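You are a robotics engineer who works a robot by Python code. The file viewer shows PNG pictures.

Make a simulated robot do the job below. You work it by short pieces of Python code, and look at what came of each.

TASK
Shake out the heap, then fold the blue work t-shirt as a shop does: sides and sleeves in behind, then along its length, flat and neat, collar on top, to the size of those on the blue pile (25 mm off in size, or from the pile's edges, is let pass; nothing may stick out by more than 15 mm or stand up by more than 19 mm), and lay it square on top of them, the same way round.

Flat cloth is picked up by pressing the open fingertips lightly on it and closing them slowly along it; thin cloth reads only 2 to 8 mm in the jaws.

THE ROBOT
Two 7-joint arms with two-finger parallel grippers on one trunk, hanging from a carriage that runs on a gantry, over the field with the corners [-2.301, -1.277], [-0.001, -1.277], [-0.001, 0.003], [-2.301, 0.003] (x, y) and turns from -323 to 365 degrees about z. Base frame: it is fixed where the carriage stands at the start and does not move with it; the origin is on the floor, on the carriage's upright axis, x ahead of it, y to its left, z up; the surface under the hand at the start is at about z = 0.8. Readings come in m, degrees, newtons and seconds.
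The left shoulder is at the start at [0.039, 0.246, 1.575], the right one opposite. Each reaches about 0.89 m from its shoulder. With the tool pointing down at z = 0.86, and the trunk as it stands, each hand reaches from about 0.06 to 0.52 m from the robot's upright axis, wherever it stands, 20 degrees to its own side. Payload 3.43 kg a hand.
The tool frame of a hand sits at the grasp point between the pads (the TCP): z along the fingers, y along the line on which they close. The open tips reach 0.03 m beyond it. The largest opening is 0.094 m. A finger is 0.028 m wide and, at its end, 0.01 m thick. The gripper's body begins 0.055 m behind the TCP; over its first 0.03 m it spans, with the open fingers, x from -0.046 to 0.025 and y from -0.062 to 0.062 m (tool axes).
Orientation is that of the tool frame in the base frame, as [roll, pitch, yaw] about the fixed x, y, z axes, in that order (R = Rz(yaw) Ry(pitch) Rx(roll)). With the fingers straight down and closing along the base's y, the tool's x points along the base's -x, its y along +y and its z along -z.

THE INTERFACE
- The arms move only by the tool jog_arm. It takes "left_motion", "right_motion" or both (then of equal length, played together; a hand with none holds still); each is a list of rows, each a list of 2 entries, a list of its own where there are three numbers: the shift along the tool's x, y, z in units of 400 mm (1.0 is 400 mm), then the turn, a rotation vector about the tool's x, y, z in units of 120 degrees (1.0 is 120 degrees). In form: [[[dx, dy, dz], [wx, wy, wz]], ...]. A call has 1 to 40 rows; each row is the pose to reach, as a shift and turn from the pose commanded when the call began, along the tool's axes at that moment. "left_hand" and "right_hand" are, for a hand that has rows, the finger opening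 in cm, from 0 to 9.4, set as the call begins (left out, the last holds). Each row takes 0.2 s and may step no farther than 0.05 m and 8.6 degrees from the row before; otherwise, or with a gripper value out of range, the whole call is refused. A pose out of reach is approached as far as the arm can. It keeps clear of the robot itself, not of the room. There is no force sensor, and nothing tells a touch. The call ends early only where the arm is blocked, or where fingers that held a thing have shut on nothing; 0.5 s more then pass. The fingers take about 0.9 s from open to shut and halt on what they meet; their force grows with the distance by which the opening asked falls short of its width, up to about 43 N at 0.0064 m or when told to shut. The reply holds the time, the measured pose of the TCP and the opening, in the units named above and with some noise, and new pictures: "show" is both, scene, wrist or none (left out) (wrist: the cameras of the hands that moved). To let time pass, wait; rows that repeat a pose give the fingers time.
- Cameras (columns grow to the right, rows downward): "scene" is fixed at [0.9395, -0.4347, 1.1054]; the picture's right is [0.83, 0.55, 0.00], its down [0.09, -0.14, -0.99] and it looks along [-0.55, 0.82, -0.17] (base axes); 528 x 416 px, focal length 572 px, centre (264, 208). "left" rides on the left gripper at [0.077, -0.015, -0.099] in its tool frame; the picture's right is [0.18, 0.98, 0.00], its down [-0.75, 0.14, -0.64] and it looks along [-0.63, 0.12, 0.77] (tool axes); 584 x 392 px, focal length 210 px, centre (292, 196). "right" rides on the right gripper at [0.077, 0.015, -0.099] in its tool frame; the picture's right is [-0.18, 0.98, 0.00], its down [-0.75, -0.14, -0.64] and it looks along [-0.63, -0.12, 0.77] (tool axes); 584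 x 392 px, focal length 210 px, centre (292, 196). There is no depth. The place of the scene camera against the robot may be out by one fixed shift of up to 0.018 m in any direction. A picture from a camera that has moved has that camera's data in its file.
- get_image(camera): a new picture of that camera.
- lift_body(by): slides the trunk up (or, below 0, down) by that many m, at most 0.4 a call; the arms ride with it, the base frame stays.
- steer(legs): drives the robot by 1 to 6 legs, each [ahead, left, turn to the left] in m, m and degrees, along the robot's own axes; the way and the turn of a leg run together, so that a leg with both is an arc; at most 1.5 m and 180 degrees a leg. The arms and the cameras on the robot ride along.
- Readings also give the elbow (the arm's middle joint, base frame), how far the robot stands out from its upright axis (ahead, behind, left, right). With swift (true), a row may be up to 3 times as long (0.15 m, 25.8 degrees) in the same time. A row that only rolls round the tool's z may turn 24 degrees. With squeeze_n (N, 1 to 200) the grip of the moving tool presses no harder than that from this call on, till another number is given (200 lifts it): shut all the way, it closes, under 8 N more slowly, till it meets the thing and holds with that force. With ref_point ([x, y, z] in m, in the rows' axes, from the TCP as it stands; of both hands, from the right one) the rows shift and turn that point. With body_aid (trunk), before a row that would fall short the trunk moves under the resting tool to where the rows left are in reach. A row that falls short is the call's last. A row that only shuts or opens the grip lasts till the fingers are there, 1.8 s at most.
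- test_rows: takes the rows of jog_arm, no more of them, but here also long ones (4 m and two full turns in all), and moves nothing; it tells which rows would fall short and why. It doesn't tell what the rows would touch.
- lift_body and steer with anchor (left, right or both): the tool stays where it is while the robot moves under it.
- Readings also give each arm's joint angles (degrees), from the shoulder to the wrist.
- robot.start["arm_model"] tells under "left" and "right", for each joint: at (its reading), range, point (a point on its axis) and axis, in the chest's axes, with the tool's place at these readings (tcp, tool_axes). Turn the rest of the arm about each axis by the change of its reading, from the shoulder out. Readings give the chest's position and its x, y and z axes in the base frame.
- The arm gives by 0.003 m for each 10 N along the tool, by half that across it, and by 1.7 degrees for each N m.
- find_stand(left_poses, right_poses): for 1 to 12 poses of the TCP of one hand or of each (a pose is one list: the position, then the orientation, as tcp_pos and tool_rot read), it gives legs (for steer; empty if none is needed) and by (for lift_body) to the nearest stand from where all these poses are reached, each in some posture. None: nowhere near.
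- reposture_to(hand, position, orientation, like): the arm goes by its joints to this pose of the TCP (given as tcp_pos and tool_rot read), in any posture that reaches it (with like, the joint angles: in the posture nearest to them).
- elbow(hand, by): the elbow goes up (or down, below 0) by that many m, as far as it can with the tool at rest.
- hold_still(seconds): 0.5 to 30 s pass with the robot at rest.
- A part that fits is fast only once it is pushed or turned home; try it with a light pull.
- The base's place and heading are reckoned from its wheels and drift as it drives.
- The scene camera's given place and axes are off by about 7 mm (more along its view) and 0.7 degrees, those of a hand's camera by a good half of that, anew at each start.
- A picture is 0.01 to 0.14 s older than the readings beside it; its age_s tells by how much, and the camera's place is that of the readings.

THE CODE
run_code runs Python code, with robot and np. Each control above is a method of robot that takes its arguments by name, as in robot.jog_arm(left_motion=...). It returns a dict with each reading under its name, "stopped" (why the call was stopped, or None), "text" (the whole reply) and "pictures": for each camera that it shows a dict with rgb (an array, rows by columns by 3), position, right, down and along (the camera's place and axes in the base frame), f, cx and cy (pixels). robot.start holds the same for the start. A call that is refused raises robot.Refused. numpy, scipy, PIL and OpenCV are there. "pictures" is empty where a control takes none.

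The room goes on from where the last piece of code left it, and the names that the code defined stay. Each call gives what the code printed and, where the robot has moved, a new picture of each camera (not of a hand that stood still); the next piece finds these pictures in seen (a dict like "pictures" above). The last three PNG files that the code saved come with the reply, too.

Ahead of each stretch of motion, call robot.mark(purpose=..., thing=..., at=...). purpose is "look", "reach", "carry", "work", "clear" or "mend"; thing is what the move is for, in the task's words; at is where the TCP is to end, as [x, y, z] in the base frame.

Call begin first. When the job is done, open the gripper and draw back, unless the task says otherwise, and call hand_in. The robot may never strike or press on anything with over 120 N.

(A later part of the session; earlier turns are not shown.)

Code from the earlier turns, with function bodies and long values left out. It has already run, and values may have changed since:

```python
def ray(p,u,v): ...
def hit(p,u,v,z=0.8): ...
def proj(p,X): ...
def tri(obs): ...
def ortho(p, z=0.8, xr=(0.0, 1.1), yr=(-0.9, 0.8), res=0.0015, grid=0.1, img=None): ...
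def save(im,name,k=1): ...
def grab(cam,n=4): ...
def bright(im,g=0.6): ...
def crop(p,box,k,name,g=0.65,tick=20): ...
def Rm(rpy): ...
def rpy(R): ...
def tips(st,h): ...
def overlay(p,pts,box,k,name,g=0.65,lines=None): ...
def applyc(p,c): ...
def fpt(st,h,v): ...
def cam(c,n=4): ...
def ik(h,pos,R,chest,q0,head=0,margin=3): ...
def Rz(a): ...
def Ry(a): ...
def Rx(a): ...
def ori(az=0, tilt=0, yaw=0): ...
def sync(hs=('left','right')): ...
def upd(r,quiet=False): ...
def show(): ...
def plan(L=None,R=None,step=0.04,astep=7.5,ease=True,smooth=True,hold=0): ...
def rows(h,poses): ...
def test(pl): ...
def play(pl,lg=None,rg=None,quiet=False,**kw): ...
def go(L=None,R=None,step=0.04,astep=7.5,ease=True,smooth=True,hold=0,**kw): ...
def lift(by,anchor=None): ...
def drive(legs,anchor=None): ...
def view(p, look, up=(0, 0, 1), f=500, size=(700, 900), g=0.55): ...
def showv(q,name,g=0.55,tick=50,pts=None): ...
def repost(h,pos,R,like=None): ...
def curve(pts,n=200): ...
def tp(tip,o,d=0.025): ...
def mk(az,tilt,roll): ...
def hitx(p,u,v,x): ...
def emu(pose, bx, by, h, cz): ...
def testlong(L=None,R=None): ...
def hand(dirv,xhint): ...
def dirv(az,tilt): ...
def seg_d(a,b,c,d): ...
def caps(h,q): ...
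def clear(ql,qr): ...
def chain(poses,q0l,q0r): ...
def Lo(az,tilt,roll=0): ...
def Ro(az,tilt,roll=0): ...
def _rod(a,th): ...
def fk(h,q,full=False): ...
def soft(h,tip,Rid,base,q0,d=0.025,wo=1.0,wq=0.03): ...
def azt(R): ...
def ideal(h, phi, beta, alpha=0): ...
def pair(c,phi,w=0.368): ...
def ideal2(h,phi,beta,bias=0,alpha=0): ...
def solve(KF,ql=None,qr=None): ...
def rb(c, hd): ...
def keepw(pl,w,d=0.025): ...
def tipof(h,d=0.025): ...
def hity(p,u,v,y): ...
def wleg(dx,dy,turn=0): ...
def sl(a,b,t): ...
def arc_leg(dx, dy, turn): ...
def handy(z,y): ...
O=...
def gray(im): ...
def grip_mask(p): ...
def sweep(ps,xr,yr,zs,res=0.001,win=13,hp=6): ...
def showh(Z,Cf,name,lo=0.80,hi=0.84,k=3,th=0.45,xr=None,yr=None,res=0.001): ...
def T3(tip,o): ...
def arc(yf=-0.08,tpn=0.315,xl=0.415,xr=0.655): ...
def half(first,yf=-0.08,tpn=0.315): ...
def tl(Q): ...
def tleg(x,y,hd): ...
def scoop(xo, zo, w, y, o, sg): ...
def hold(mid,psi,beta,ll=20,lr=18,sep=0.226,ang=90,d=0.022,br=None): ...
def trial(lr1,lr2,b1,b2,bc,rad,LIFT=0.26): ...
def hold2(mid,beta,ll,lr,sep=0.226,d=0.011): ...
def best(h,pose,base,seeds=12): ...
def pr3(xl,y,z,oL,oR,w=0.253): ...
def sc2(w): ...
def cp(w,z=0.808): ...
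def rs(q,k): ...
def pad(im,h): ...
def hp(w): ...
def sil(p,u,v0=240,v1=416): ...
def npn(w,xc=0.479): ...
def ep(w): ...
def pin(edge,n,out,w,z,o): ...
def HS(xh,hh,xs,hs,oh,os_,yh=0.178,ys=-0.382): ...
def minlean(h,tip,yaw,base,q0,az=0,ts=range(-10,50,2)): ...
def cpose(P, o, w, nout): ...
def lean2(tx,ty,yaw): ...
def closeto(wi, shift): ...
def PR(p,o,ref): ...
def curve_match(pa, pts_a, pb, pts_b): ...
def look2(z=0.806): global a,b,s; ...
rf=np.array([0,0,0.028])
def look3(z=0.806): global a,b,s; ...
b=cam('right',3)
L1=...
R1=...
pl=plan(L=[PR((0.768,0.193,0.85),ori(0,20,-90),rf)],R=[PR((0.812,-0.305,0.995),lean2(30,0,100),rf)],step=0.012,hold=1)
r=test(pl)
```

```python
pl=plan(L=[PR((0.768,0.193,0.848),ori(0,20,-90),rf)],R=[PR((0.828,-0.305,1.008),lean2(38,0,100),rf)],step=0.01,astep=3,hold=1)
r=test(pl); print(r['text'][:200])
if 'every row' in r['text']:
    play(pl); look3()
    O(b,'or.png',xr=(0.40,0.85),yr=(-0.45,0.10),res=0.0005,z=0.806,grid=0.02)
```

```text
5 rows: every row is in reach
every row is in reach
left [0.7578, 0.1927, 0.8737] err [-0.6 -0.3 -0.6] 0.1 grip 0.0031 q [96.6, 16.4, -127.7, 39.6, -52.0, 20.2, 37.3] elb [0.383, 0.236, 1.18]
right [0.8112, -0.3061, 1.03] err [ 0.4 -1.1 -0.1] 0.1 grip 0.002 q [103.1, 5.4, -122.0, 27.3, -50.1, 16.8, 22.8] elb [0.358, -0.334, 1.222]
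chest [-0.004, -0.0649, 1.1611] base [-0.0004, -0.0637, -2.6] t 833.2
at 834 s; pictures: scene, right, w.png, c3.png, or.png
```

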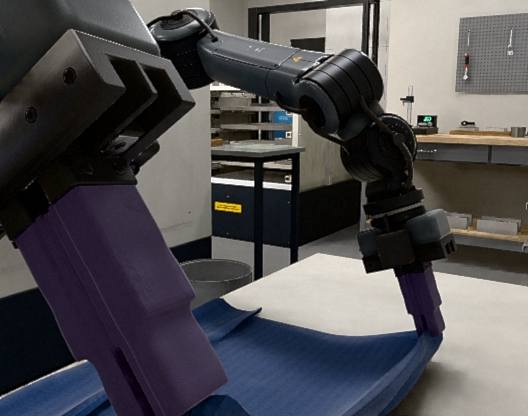

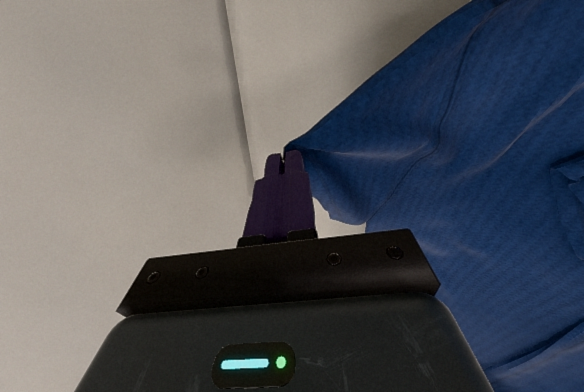

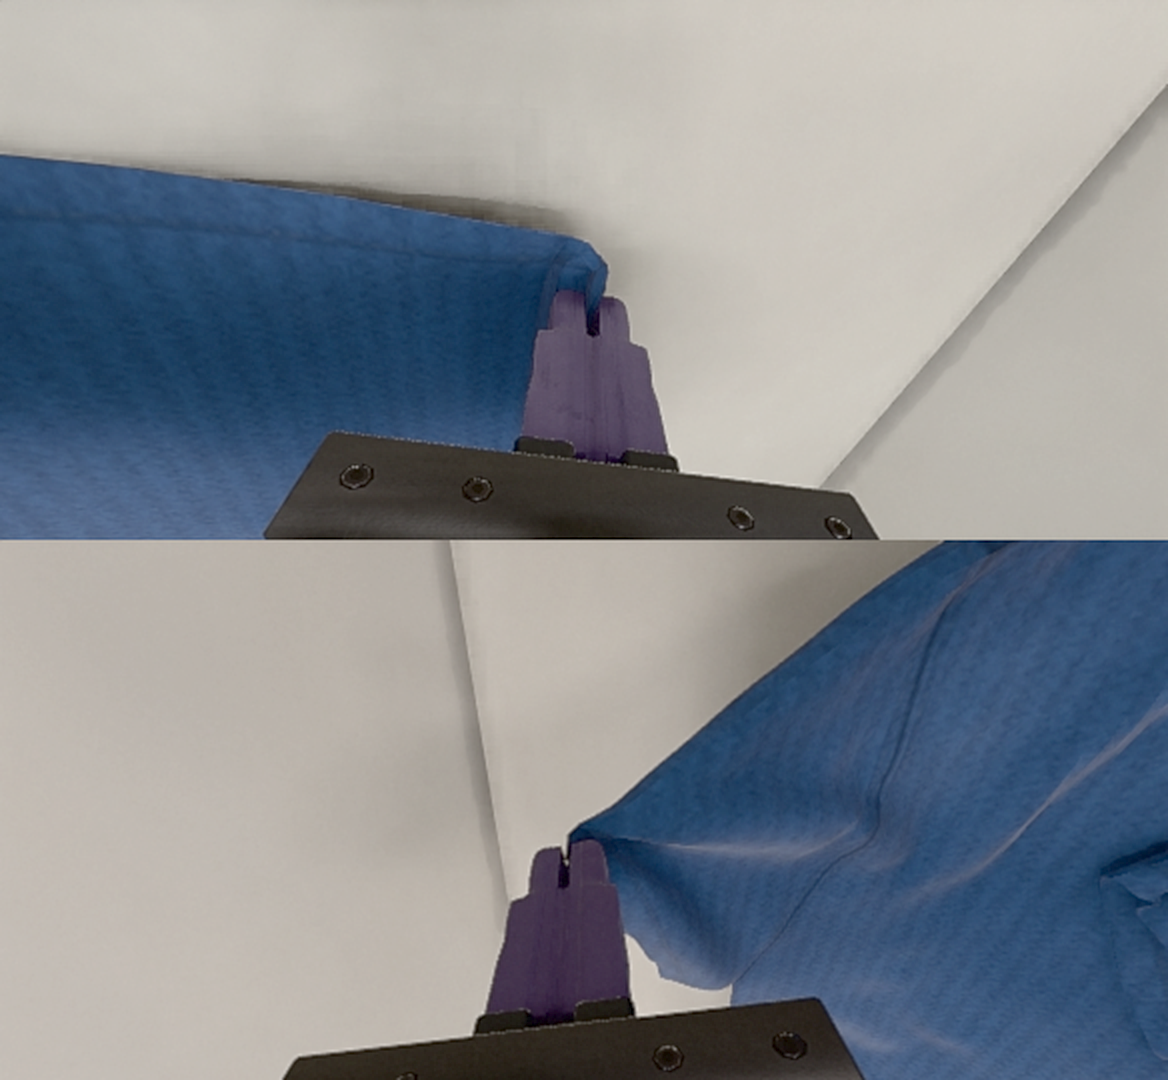

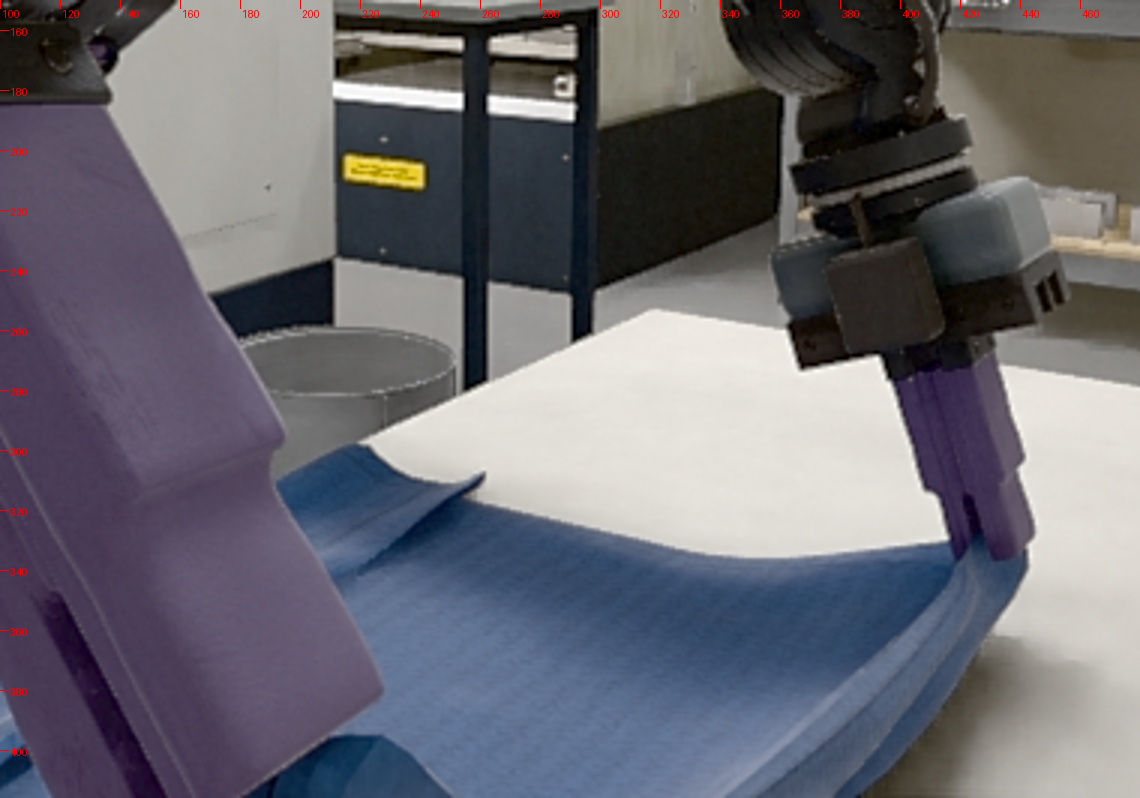

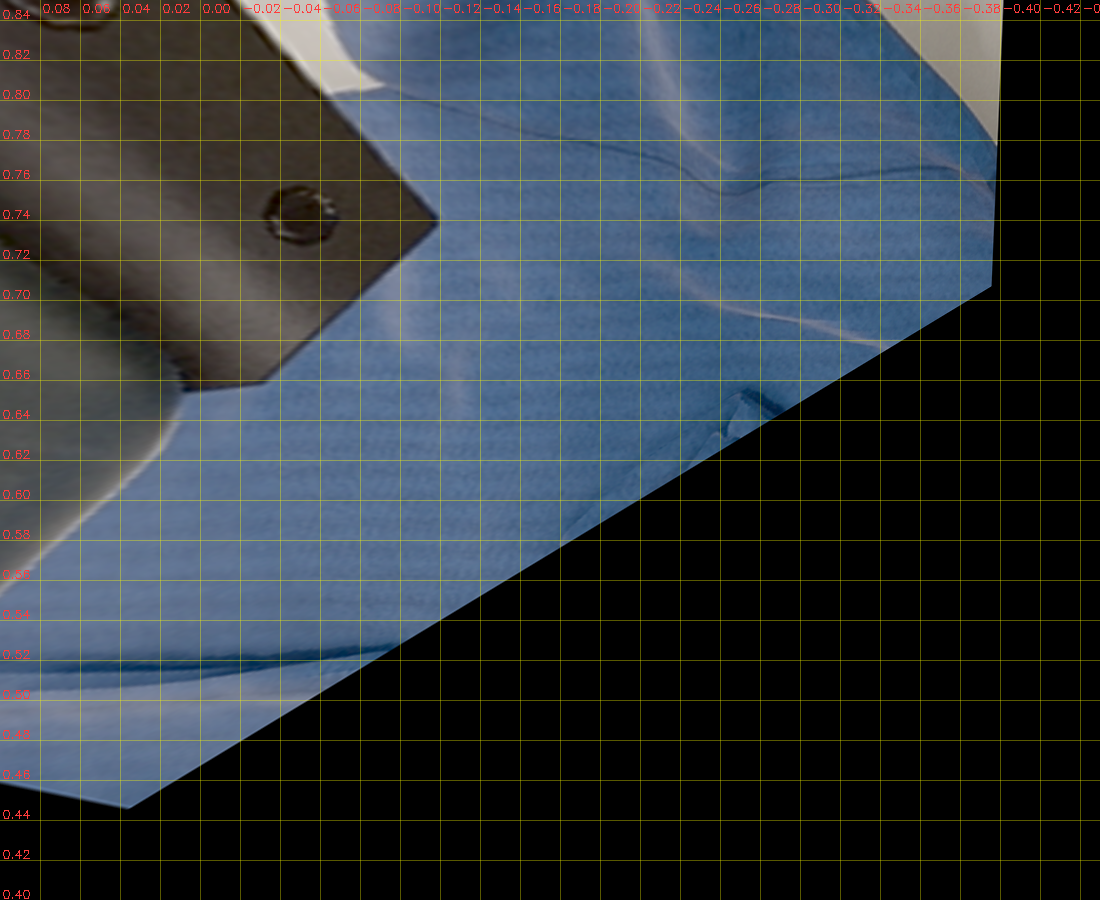

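```python
robot.mark(purpose='work',thing='far side of the blue work t-shirt',at=[0.68,-0.30,0.98])
pl=plan(L=[PR((0.768,0.192,0.84),ori(0,20,-90),rf),PR((0.73,0.192,0.848),ori(0,20,-90),rf),PR((0.68,0.192,0.848),ori(0,22,-90),rf)],
        R=[PR((0.812,-0.30,0.955),lean2(32,0,100),rf),PR((0.745,-0.30,0.95),lean2(20,0,112),rf),PR((0.682,-0.30,0.948),lean2(8,0,128),rf)],step=0.015,hold=1)
r=test(pl); print(r['text'][:200])
if 'every row' in r['text']:
    play(pl); look3()
    O(b,'or.png',xr=(0.40,0.85),yr=(-0.45,0.10),res=0.0005,z=0.81,grid=0.02)
```

```text
14 rows: every row is in reach
every row is in reach
left [0.6688, 0.1917, 0.8735] err [-0.7 -0.3 -0.5] 0.3 grip 0.0031 q [103.2, 35.3, -121.2, 78.0, -54.1, -0.7, 47.2] elb [0.344, 0.339, 1.212]
right [0.6781, -0.3008, 0.9758] err [-0.  -0.8  0.1] 0.4 grip 0.002 q [108.8, 8.8, -128.6, 44.8, -70.0, 33.7, -2.0] elb [0.349, -0.356, 1.252]
chest [-0.0039, -0.0648, 1.1611] base [-0.0004, -0.0637, -2.6] t 837.4
at 838 s; pictures: scene, right, left, w.png, c3.png, or.png
```

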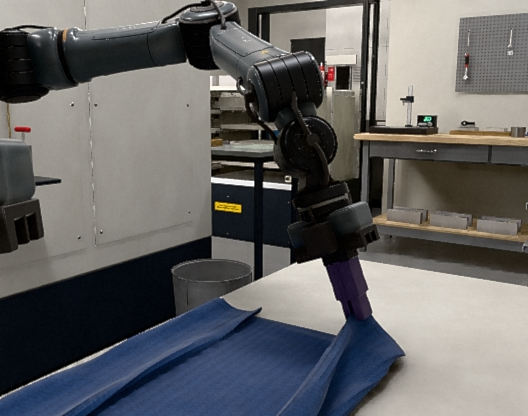

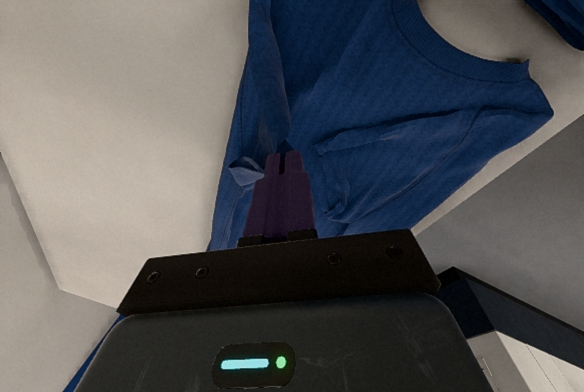

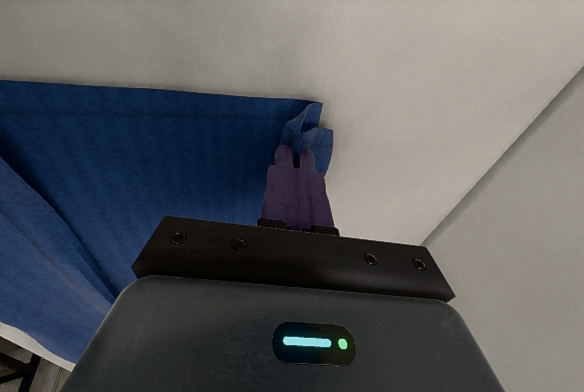

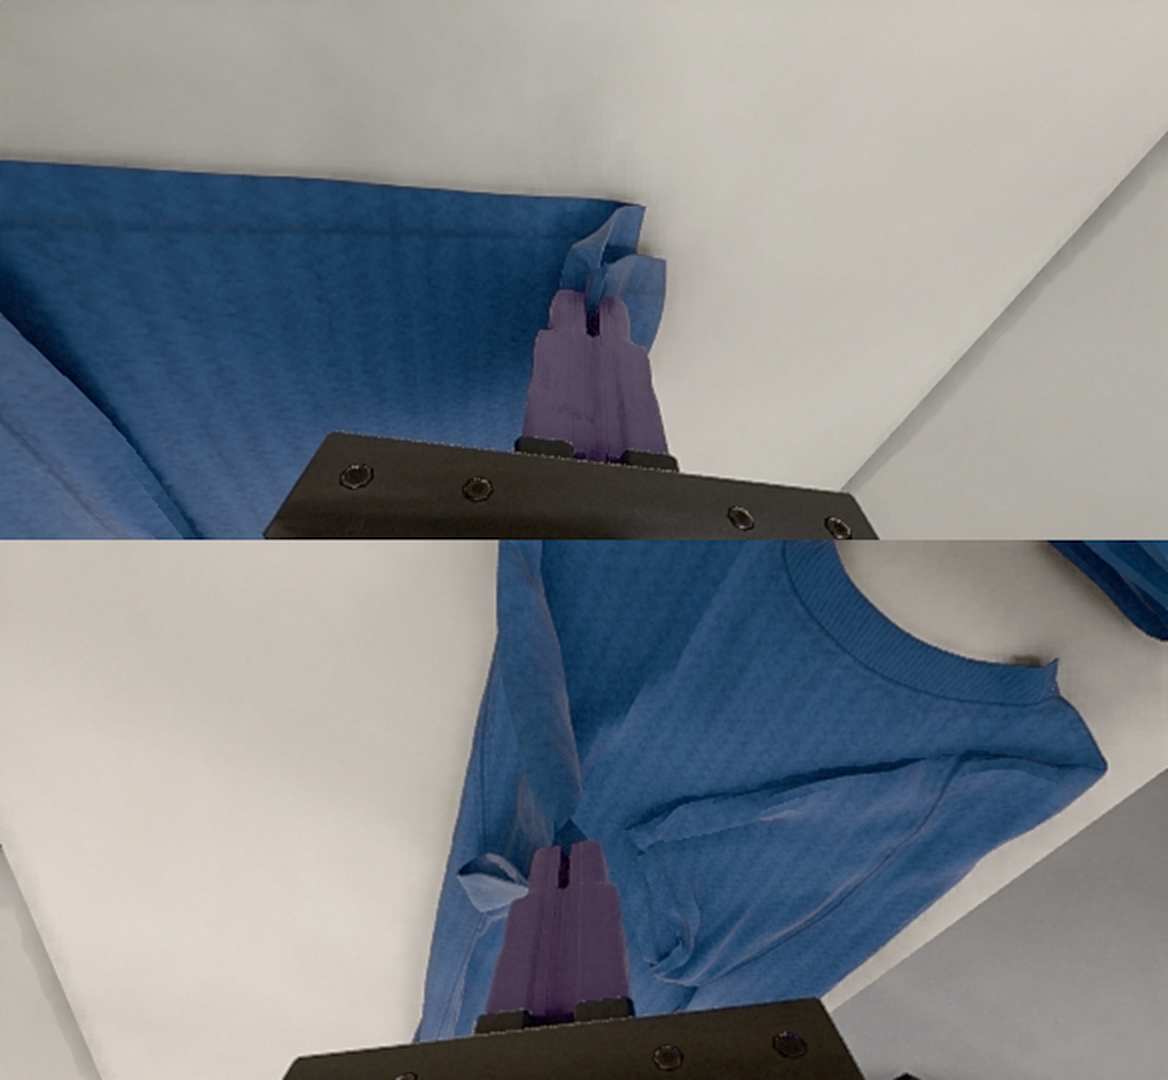

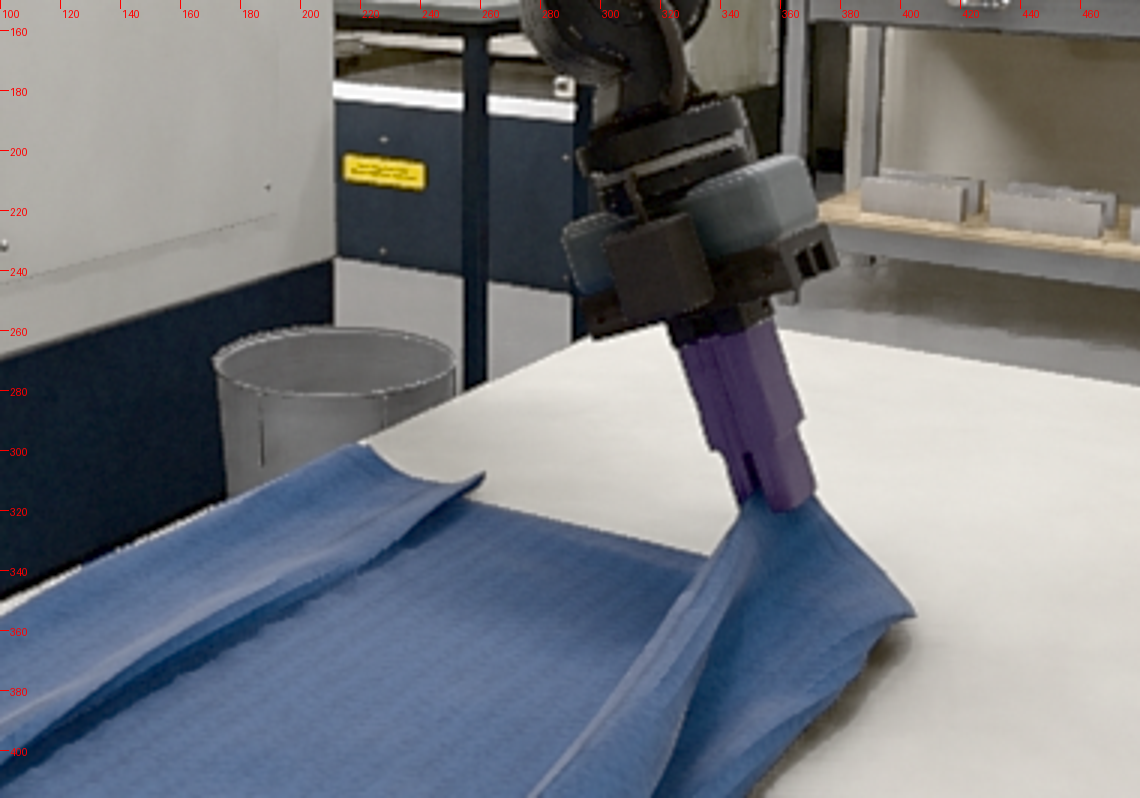

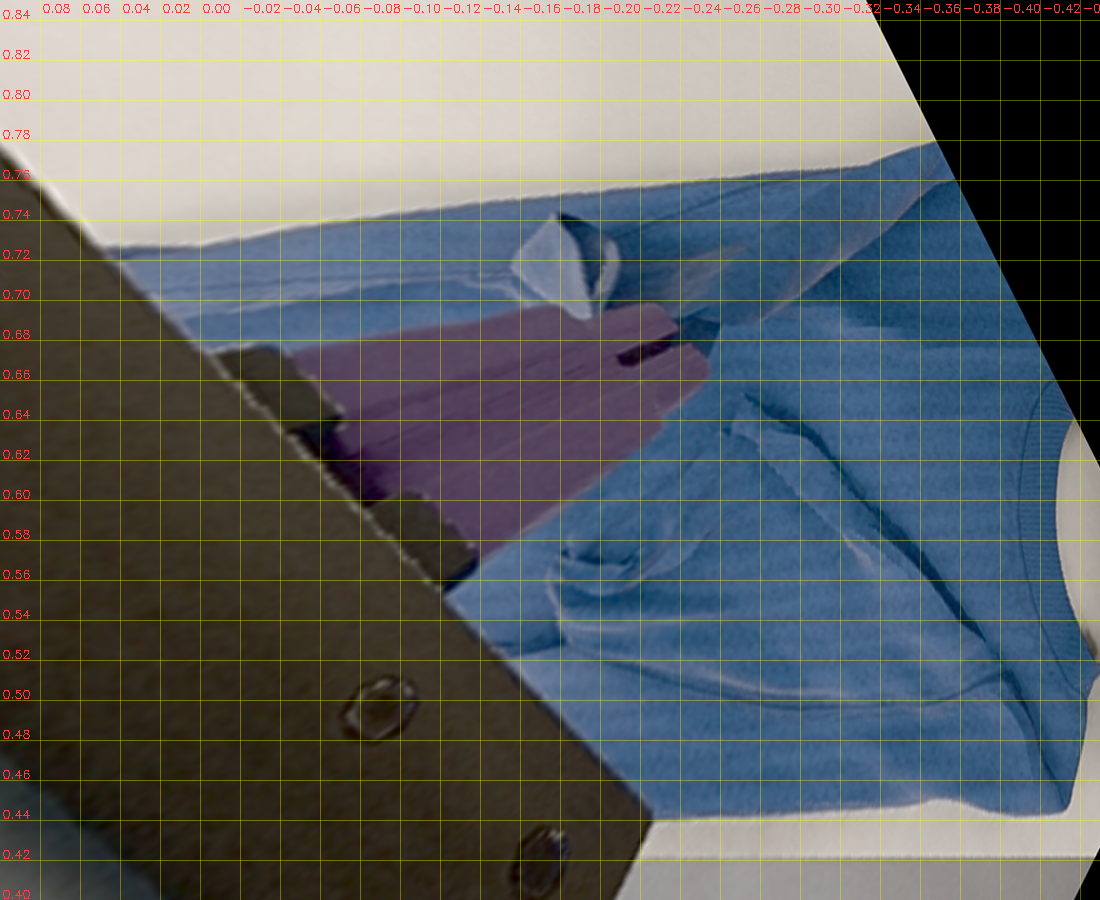

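```python
pl=plan(L=[PR((0.645,0.193,0.84),ori(0,24,-90),rf)],R=[PR((0.61,-0.302,0.925),lean2(8,0,128),rf)],step=0.014,hold=1)
r=test(pl); print(r['text'][:200])
if 'every row' in r['text']:
    play(pl); look3()
    O(b,'or.png',xr=(0.40,0.85),yr=(-0.45,0.10),res=0.0005,z=0.81,grid=0.02)
```

```text
8 rows: every row is in reach
every row is in reach
left [0.6332, 0.1929, 0.8653] err [-0.4 -0.1 -0.3] 0.2 grip 0.0031 q [103.8, 41.5, -120.8, 89.4, -53.1, -7.7, 50.3] elb [0.325, 0.37, 1.209]
right [0.6063, -0.3022, 0.9533] err [ 0.2 -0.2  0.6] 0.1 grip 0.002 q [112.6, 24.4, -121.0, 76.1, -68.5, 18.9, 11.0] elb [0.32, -0.443, 1.268]
chest [-0.0039, -0.0649, 1.1602] base [-0.0004, -0.0637, -2.6] t 839.8
at 841 s; pictures: scene, right, left, w.png, c3.png, or.png
```

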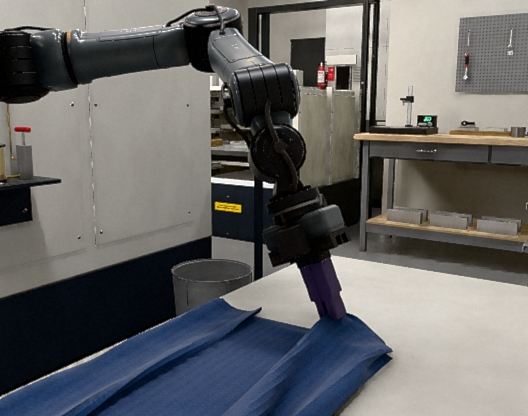

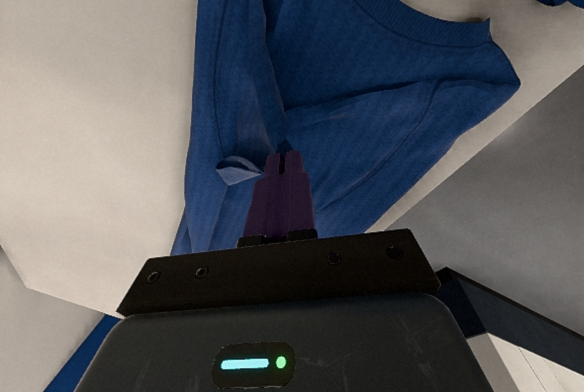

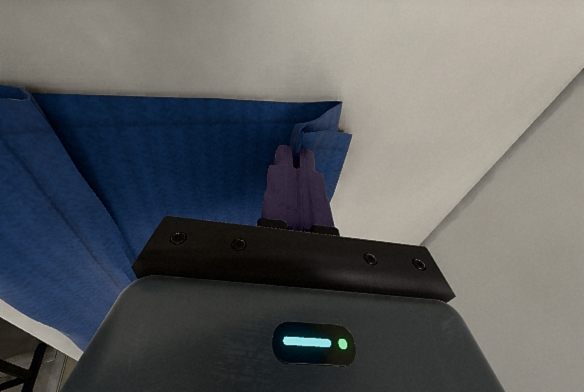

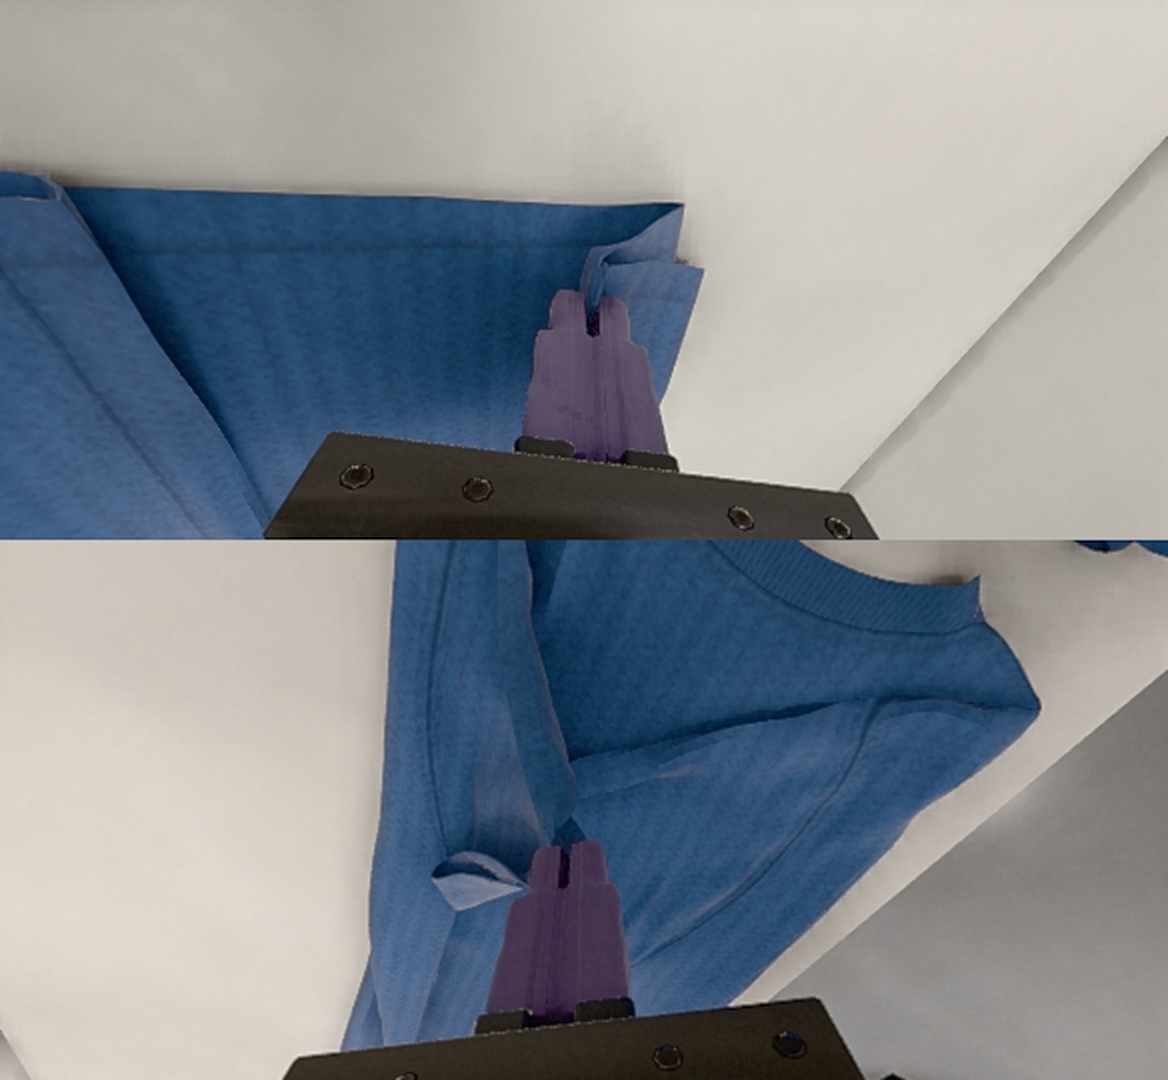

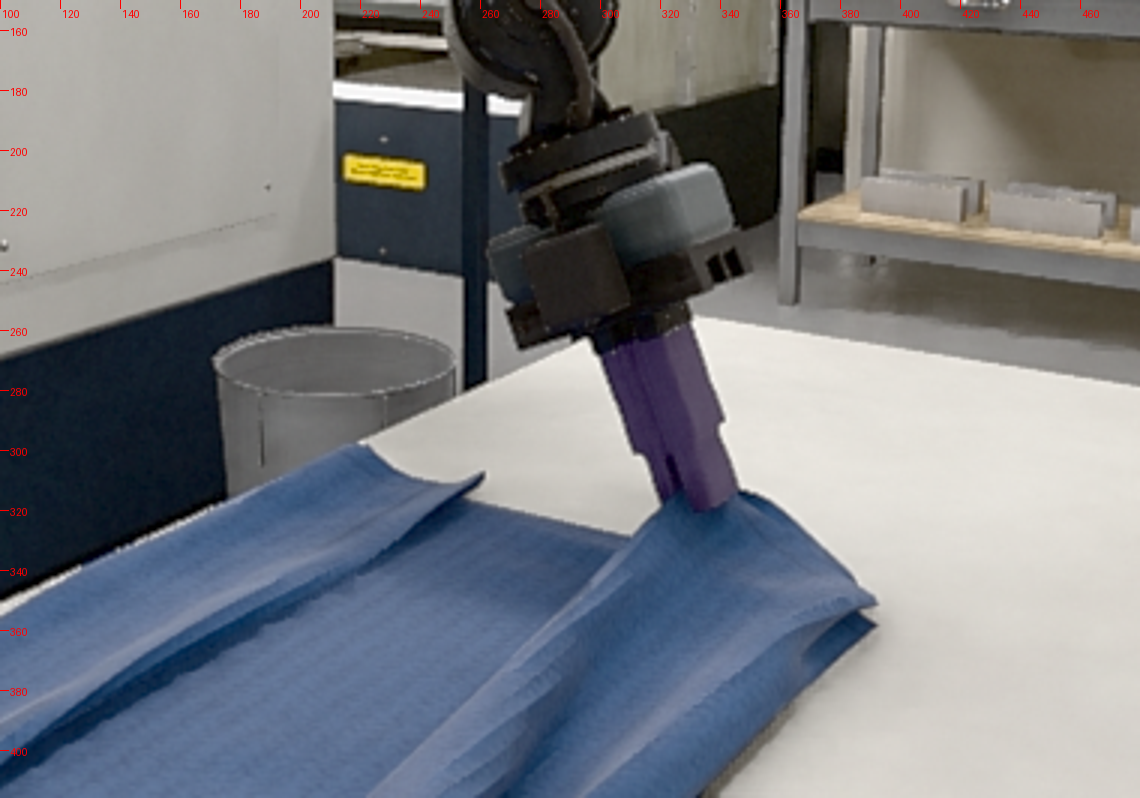

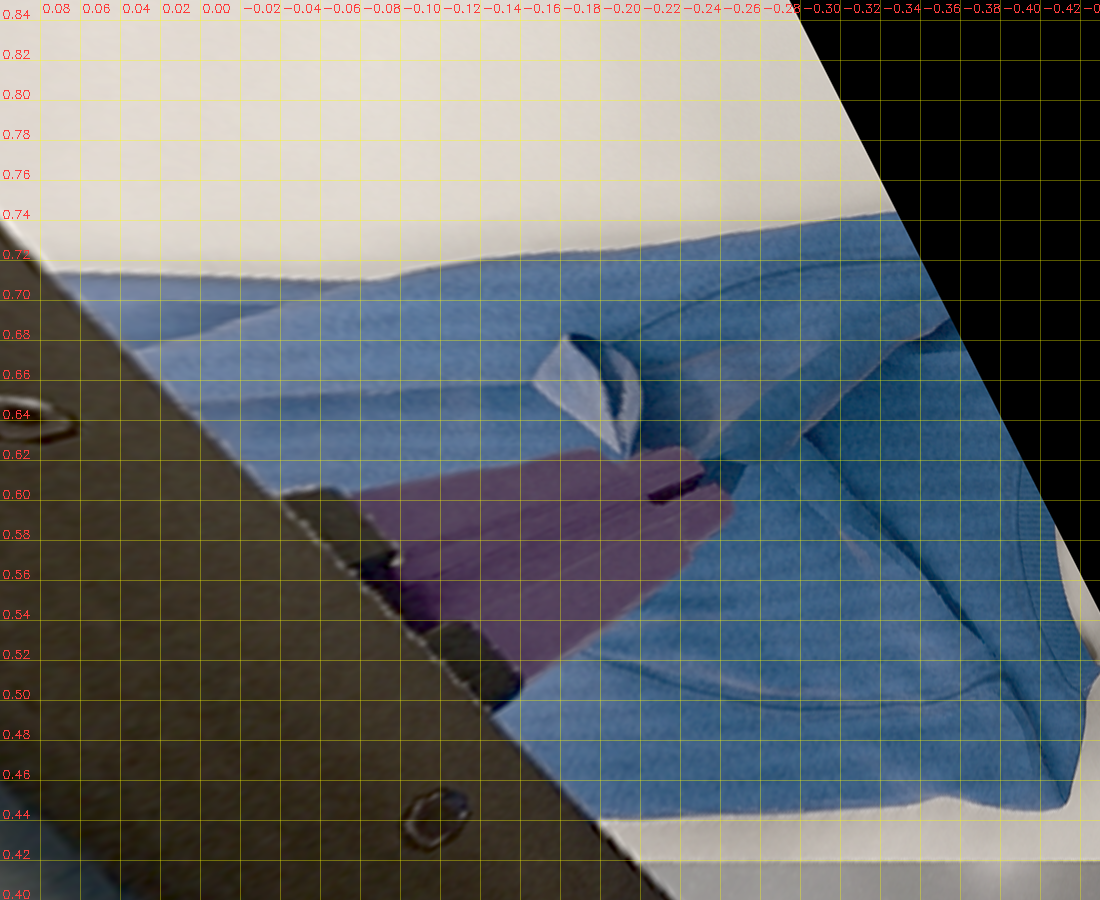

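```python
pl=plan(L=[PR((0.622,0.194,0.826),ori(0,24,-90),rf)],R=[PR((0.548,-0.30,0.872),lean2(16,0,118),rf)],step=0.014,hold=1)
r=test(pl); print(r['text'][:200])
if 'every row' in r['text']:
    play(pl); look3()
    O(b,'or.png',xr=(0.40,0.85),yr=(-0.45,0.10),res=0.0005,z=0.81,grid=0.02)
```

```text
9 rows: every row is in reach
every row is in reach
left [0.6101, 0.1943, 0.8509] err [-0.5  0.3 -0.7] 0.2 grip 0.0031 q [102.9, 44.1, -121.1, 94.5, -52.5, -11.1, 51.6] elb [0.317, 0.383, 1.203]
right [0.5409, -0.3006, 0.8991] err [ 0.6 -0.6  0.2] 0.2 grip 0.002 q [109.1, 37.2, -118.1, 101.2, -63.1, -2.1, 32.3] elb [0.291, -0.508, 1.24]
chest [-0.0038, -0.0648, 1.1602] base [-0.0004, -0.0637, -2.6] t 842.6
at 844 s; pictures: scene, right, left, w.png, c3.png, or.png
```

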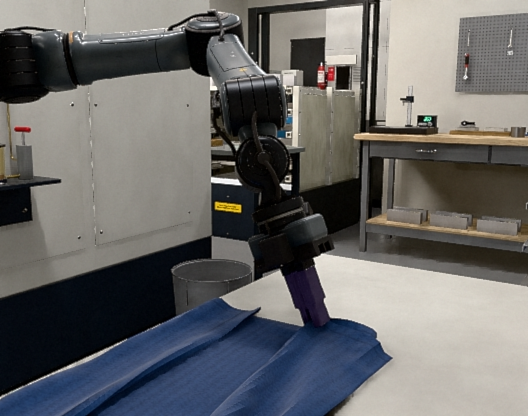

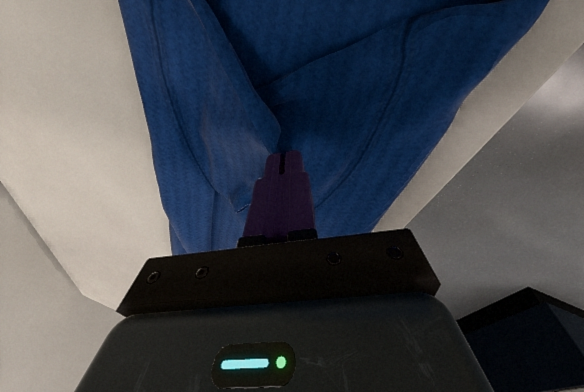

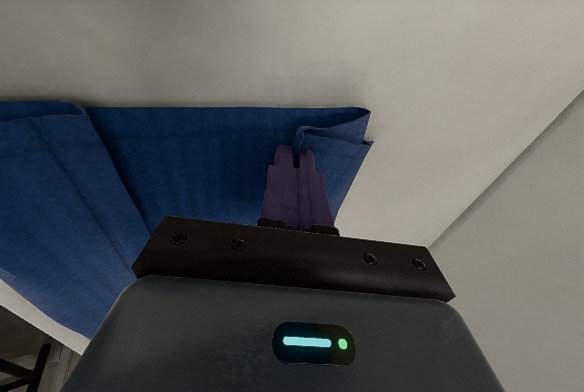

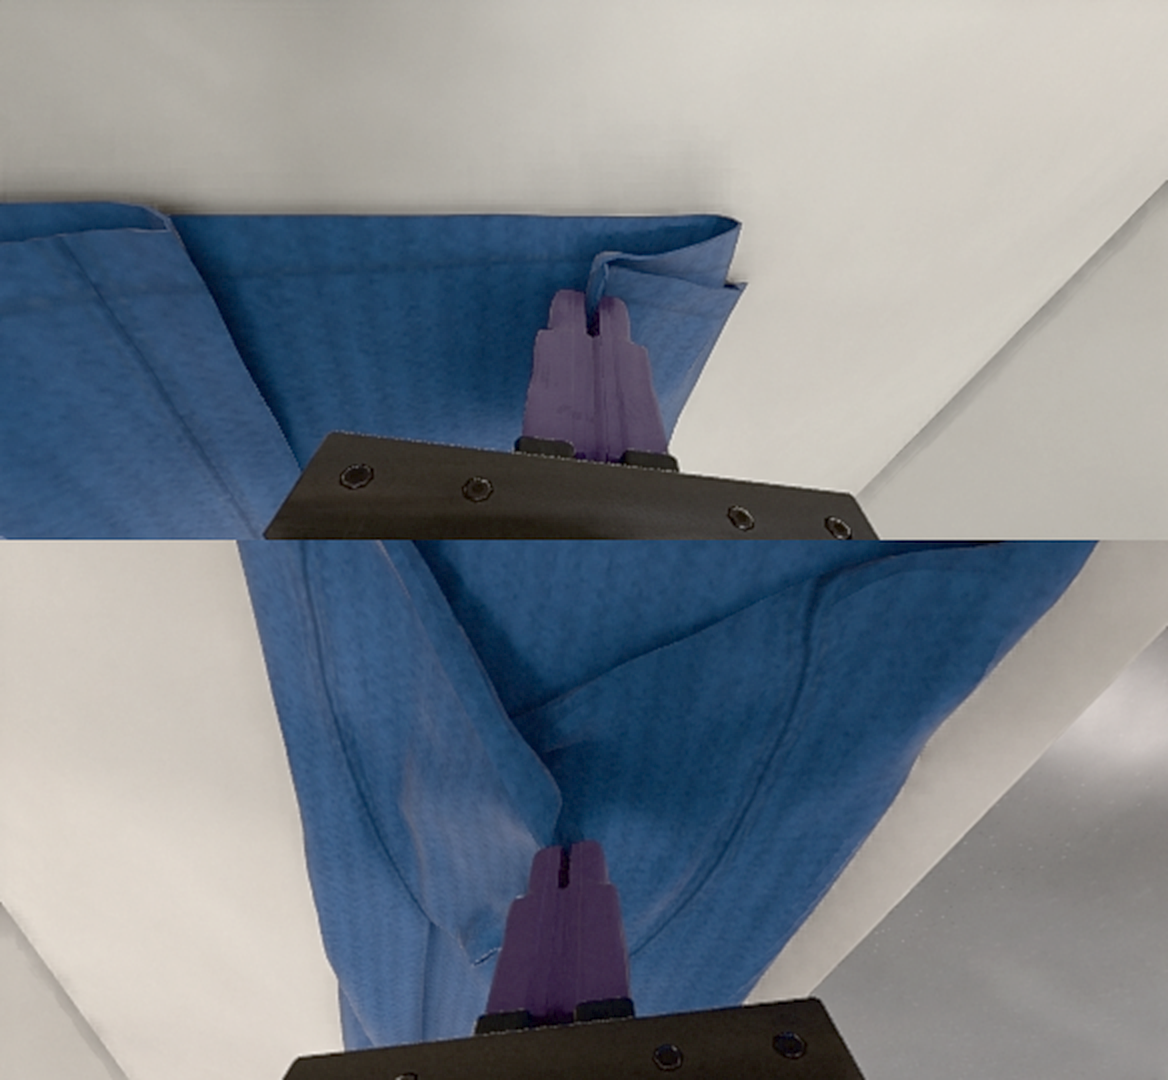

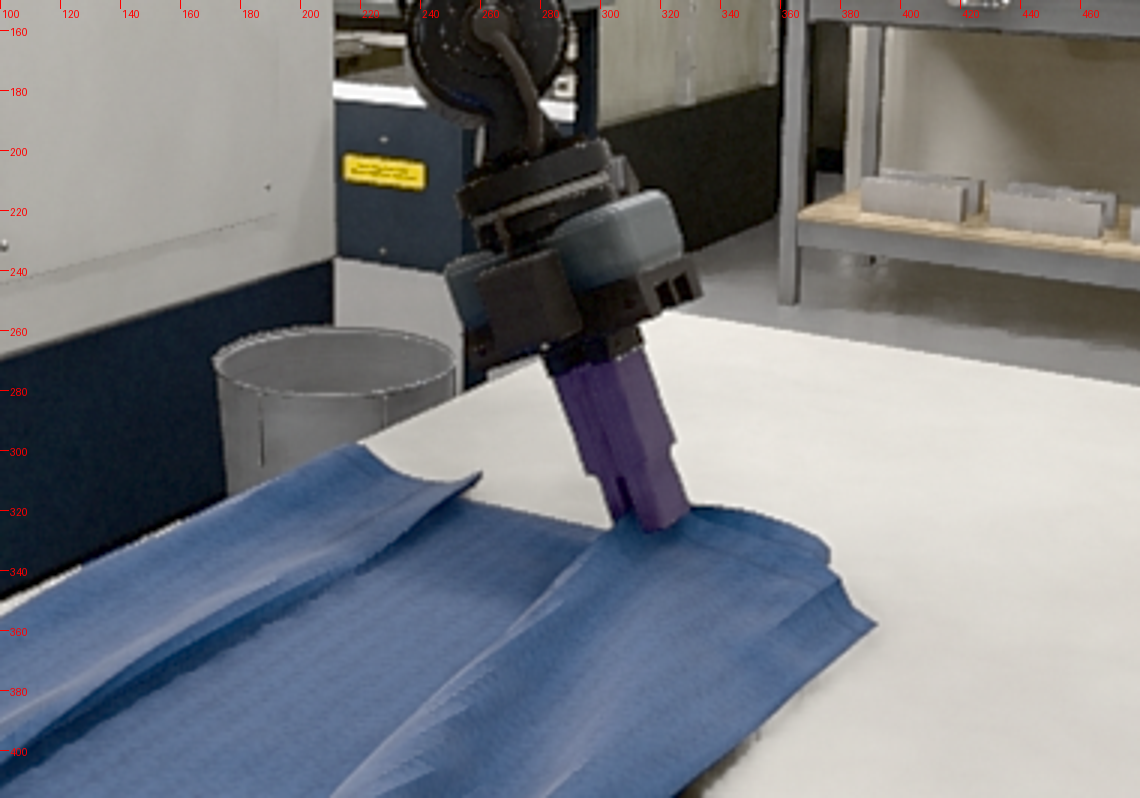

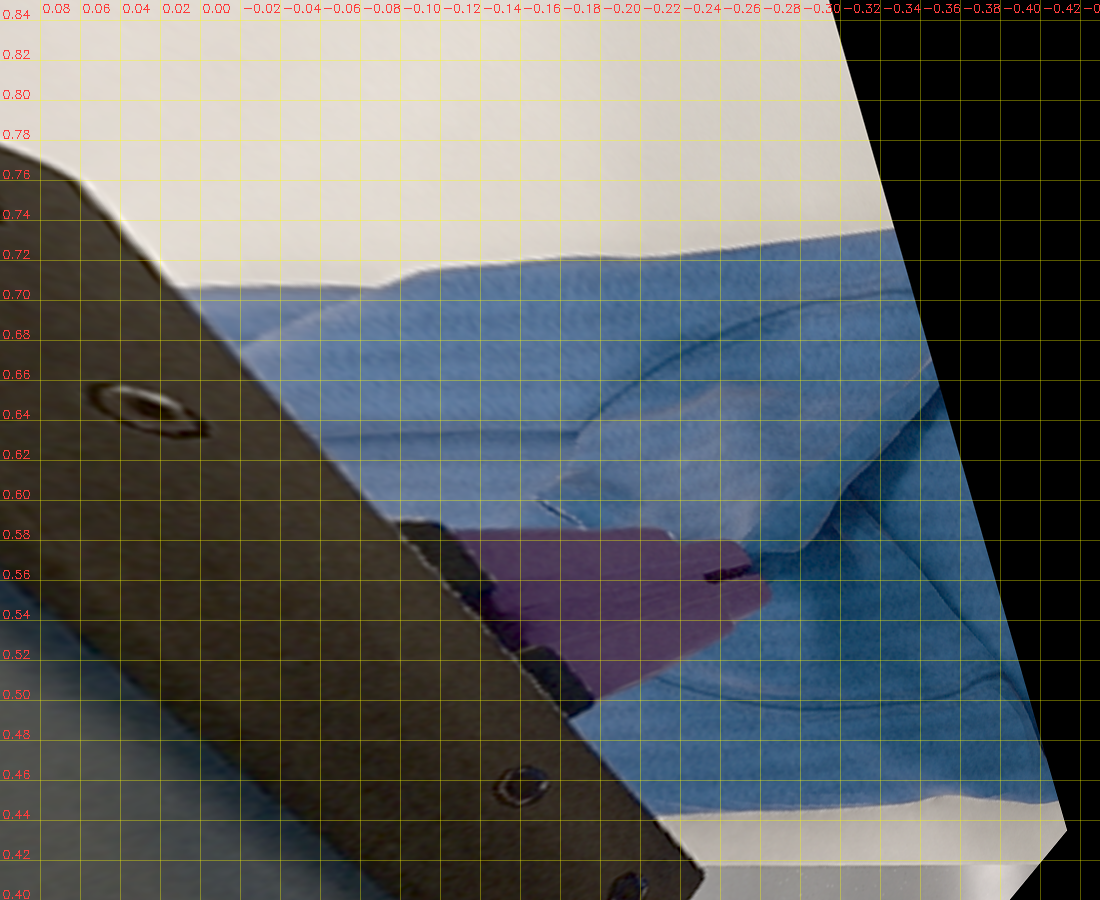

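```python
pl=plan(L=[PR((0.618,0.193,0.822),ori(0,24,-90),rf)],R=[PR((0.512,-0.29,0.838),lean2(24,0,112),rf)],step=0.012,hold=1)
r=test(pl); print(r['text'][:200])
if 'every row' in r['text']:
    play(pl); look3()
    O(b,'or.png',xr=(0.40,0.85),yr=(-0.45,0.10),res=0.0005,z=0.815,grid=0.02)
```

```text
7 rows: every row is in reach
every row is in reach
left [0.6059, 0.1932, 0.847] err [-0.7  0.2 -0.6] 0.3 grip 0.0031 q [102.5, 44.3, -121.2, 95.2, -52.2, -11.9, 51.9] elb [0.316, 0.384, 1.202]
right [0.5001, -0.2907, 0.8636] err [-0.5 -0.7  0. ] 0.2 grip 0.002 q [106.0, 41.2, -120.3, 114.3, -58.0, -19.1, 44.6] elb [0.281, -0.528, 1.221]
chest [-0.0039, -0.0649, 1.1612] base [-0.0004, -0.0637, -2.6] t 845.1
at 845 s; pictures: scene, right, left, w.png, c3.png, or.png
```

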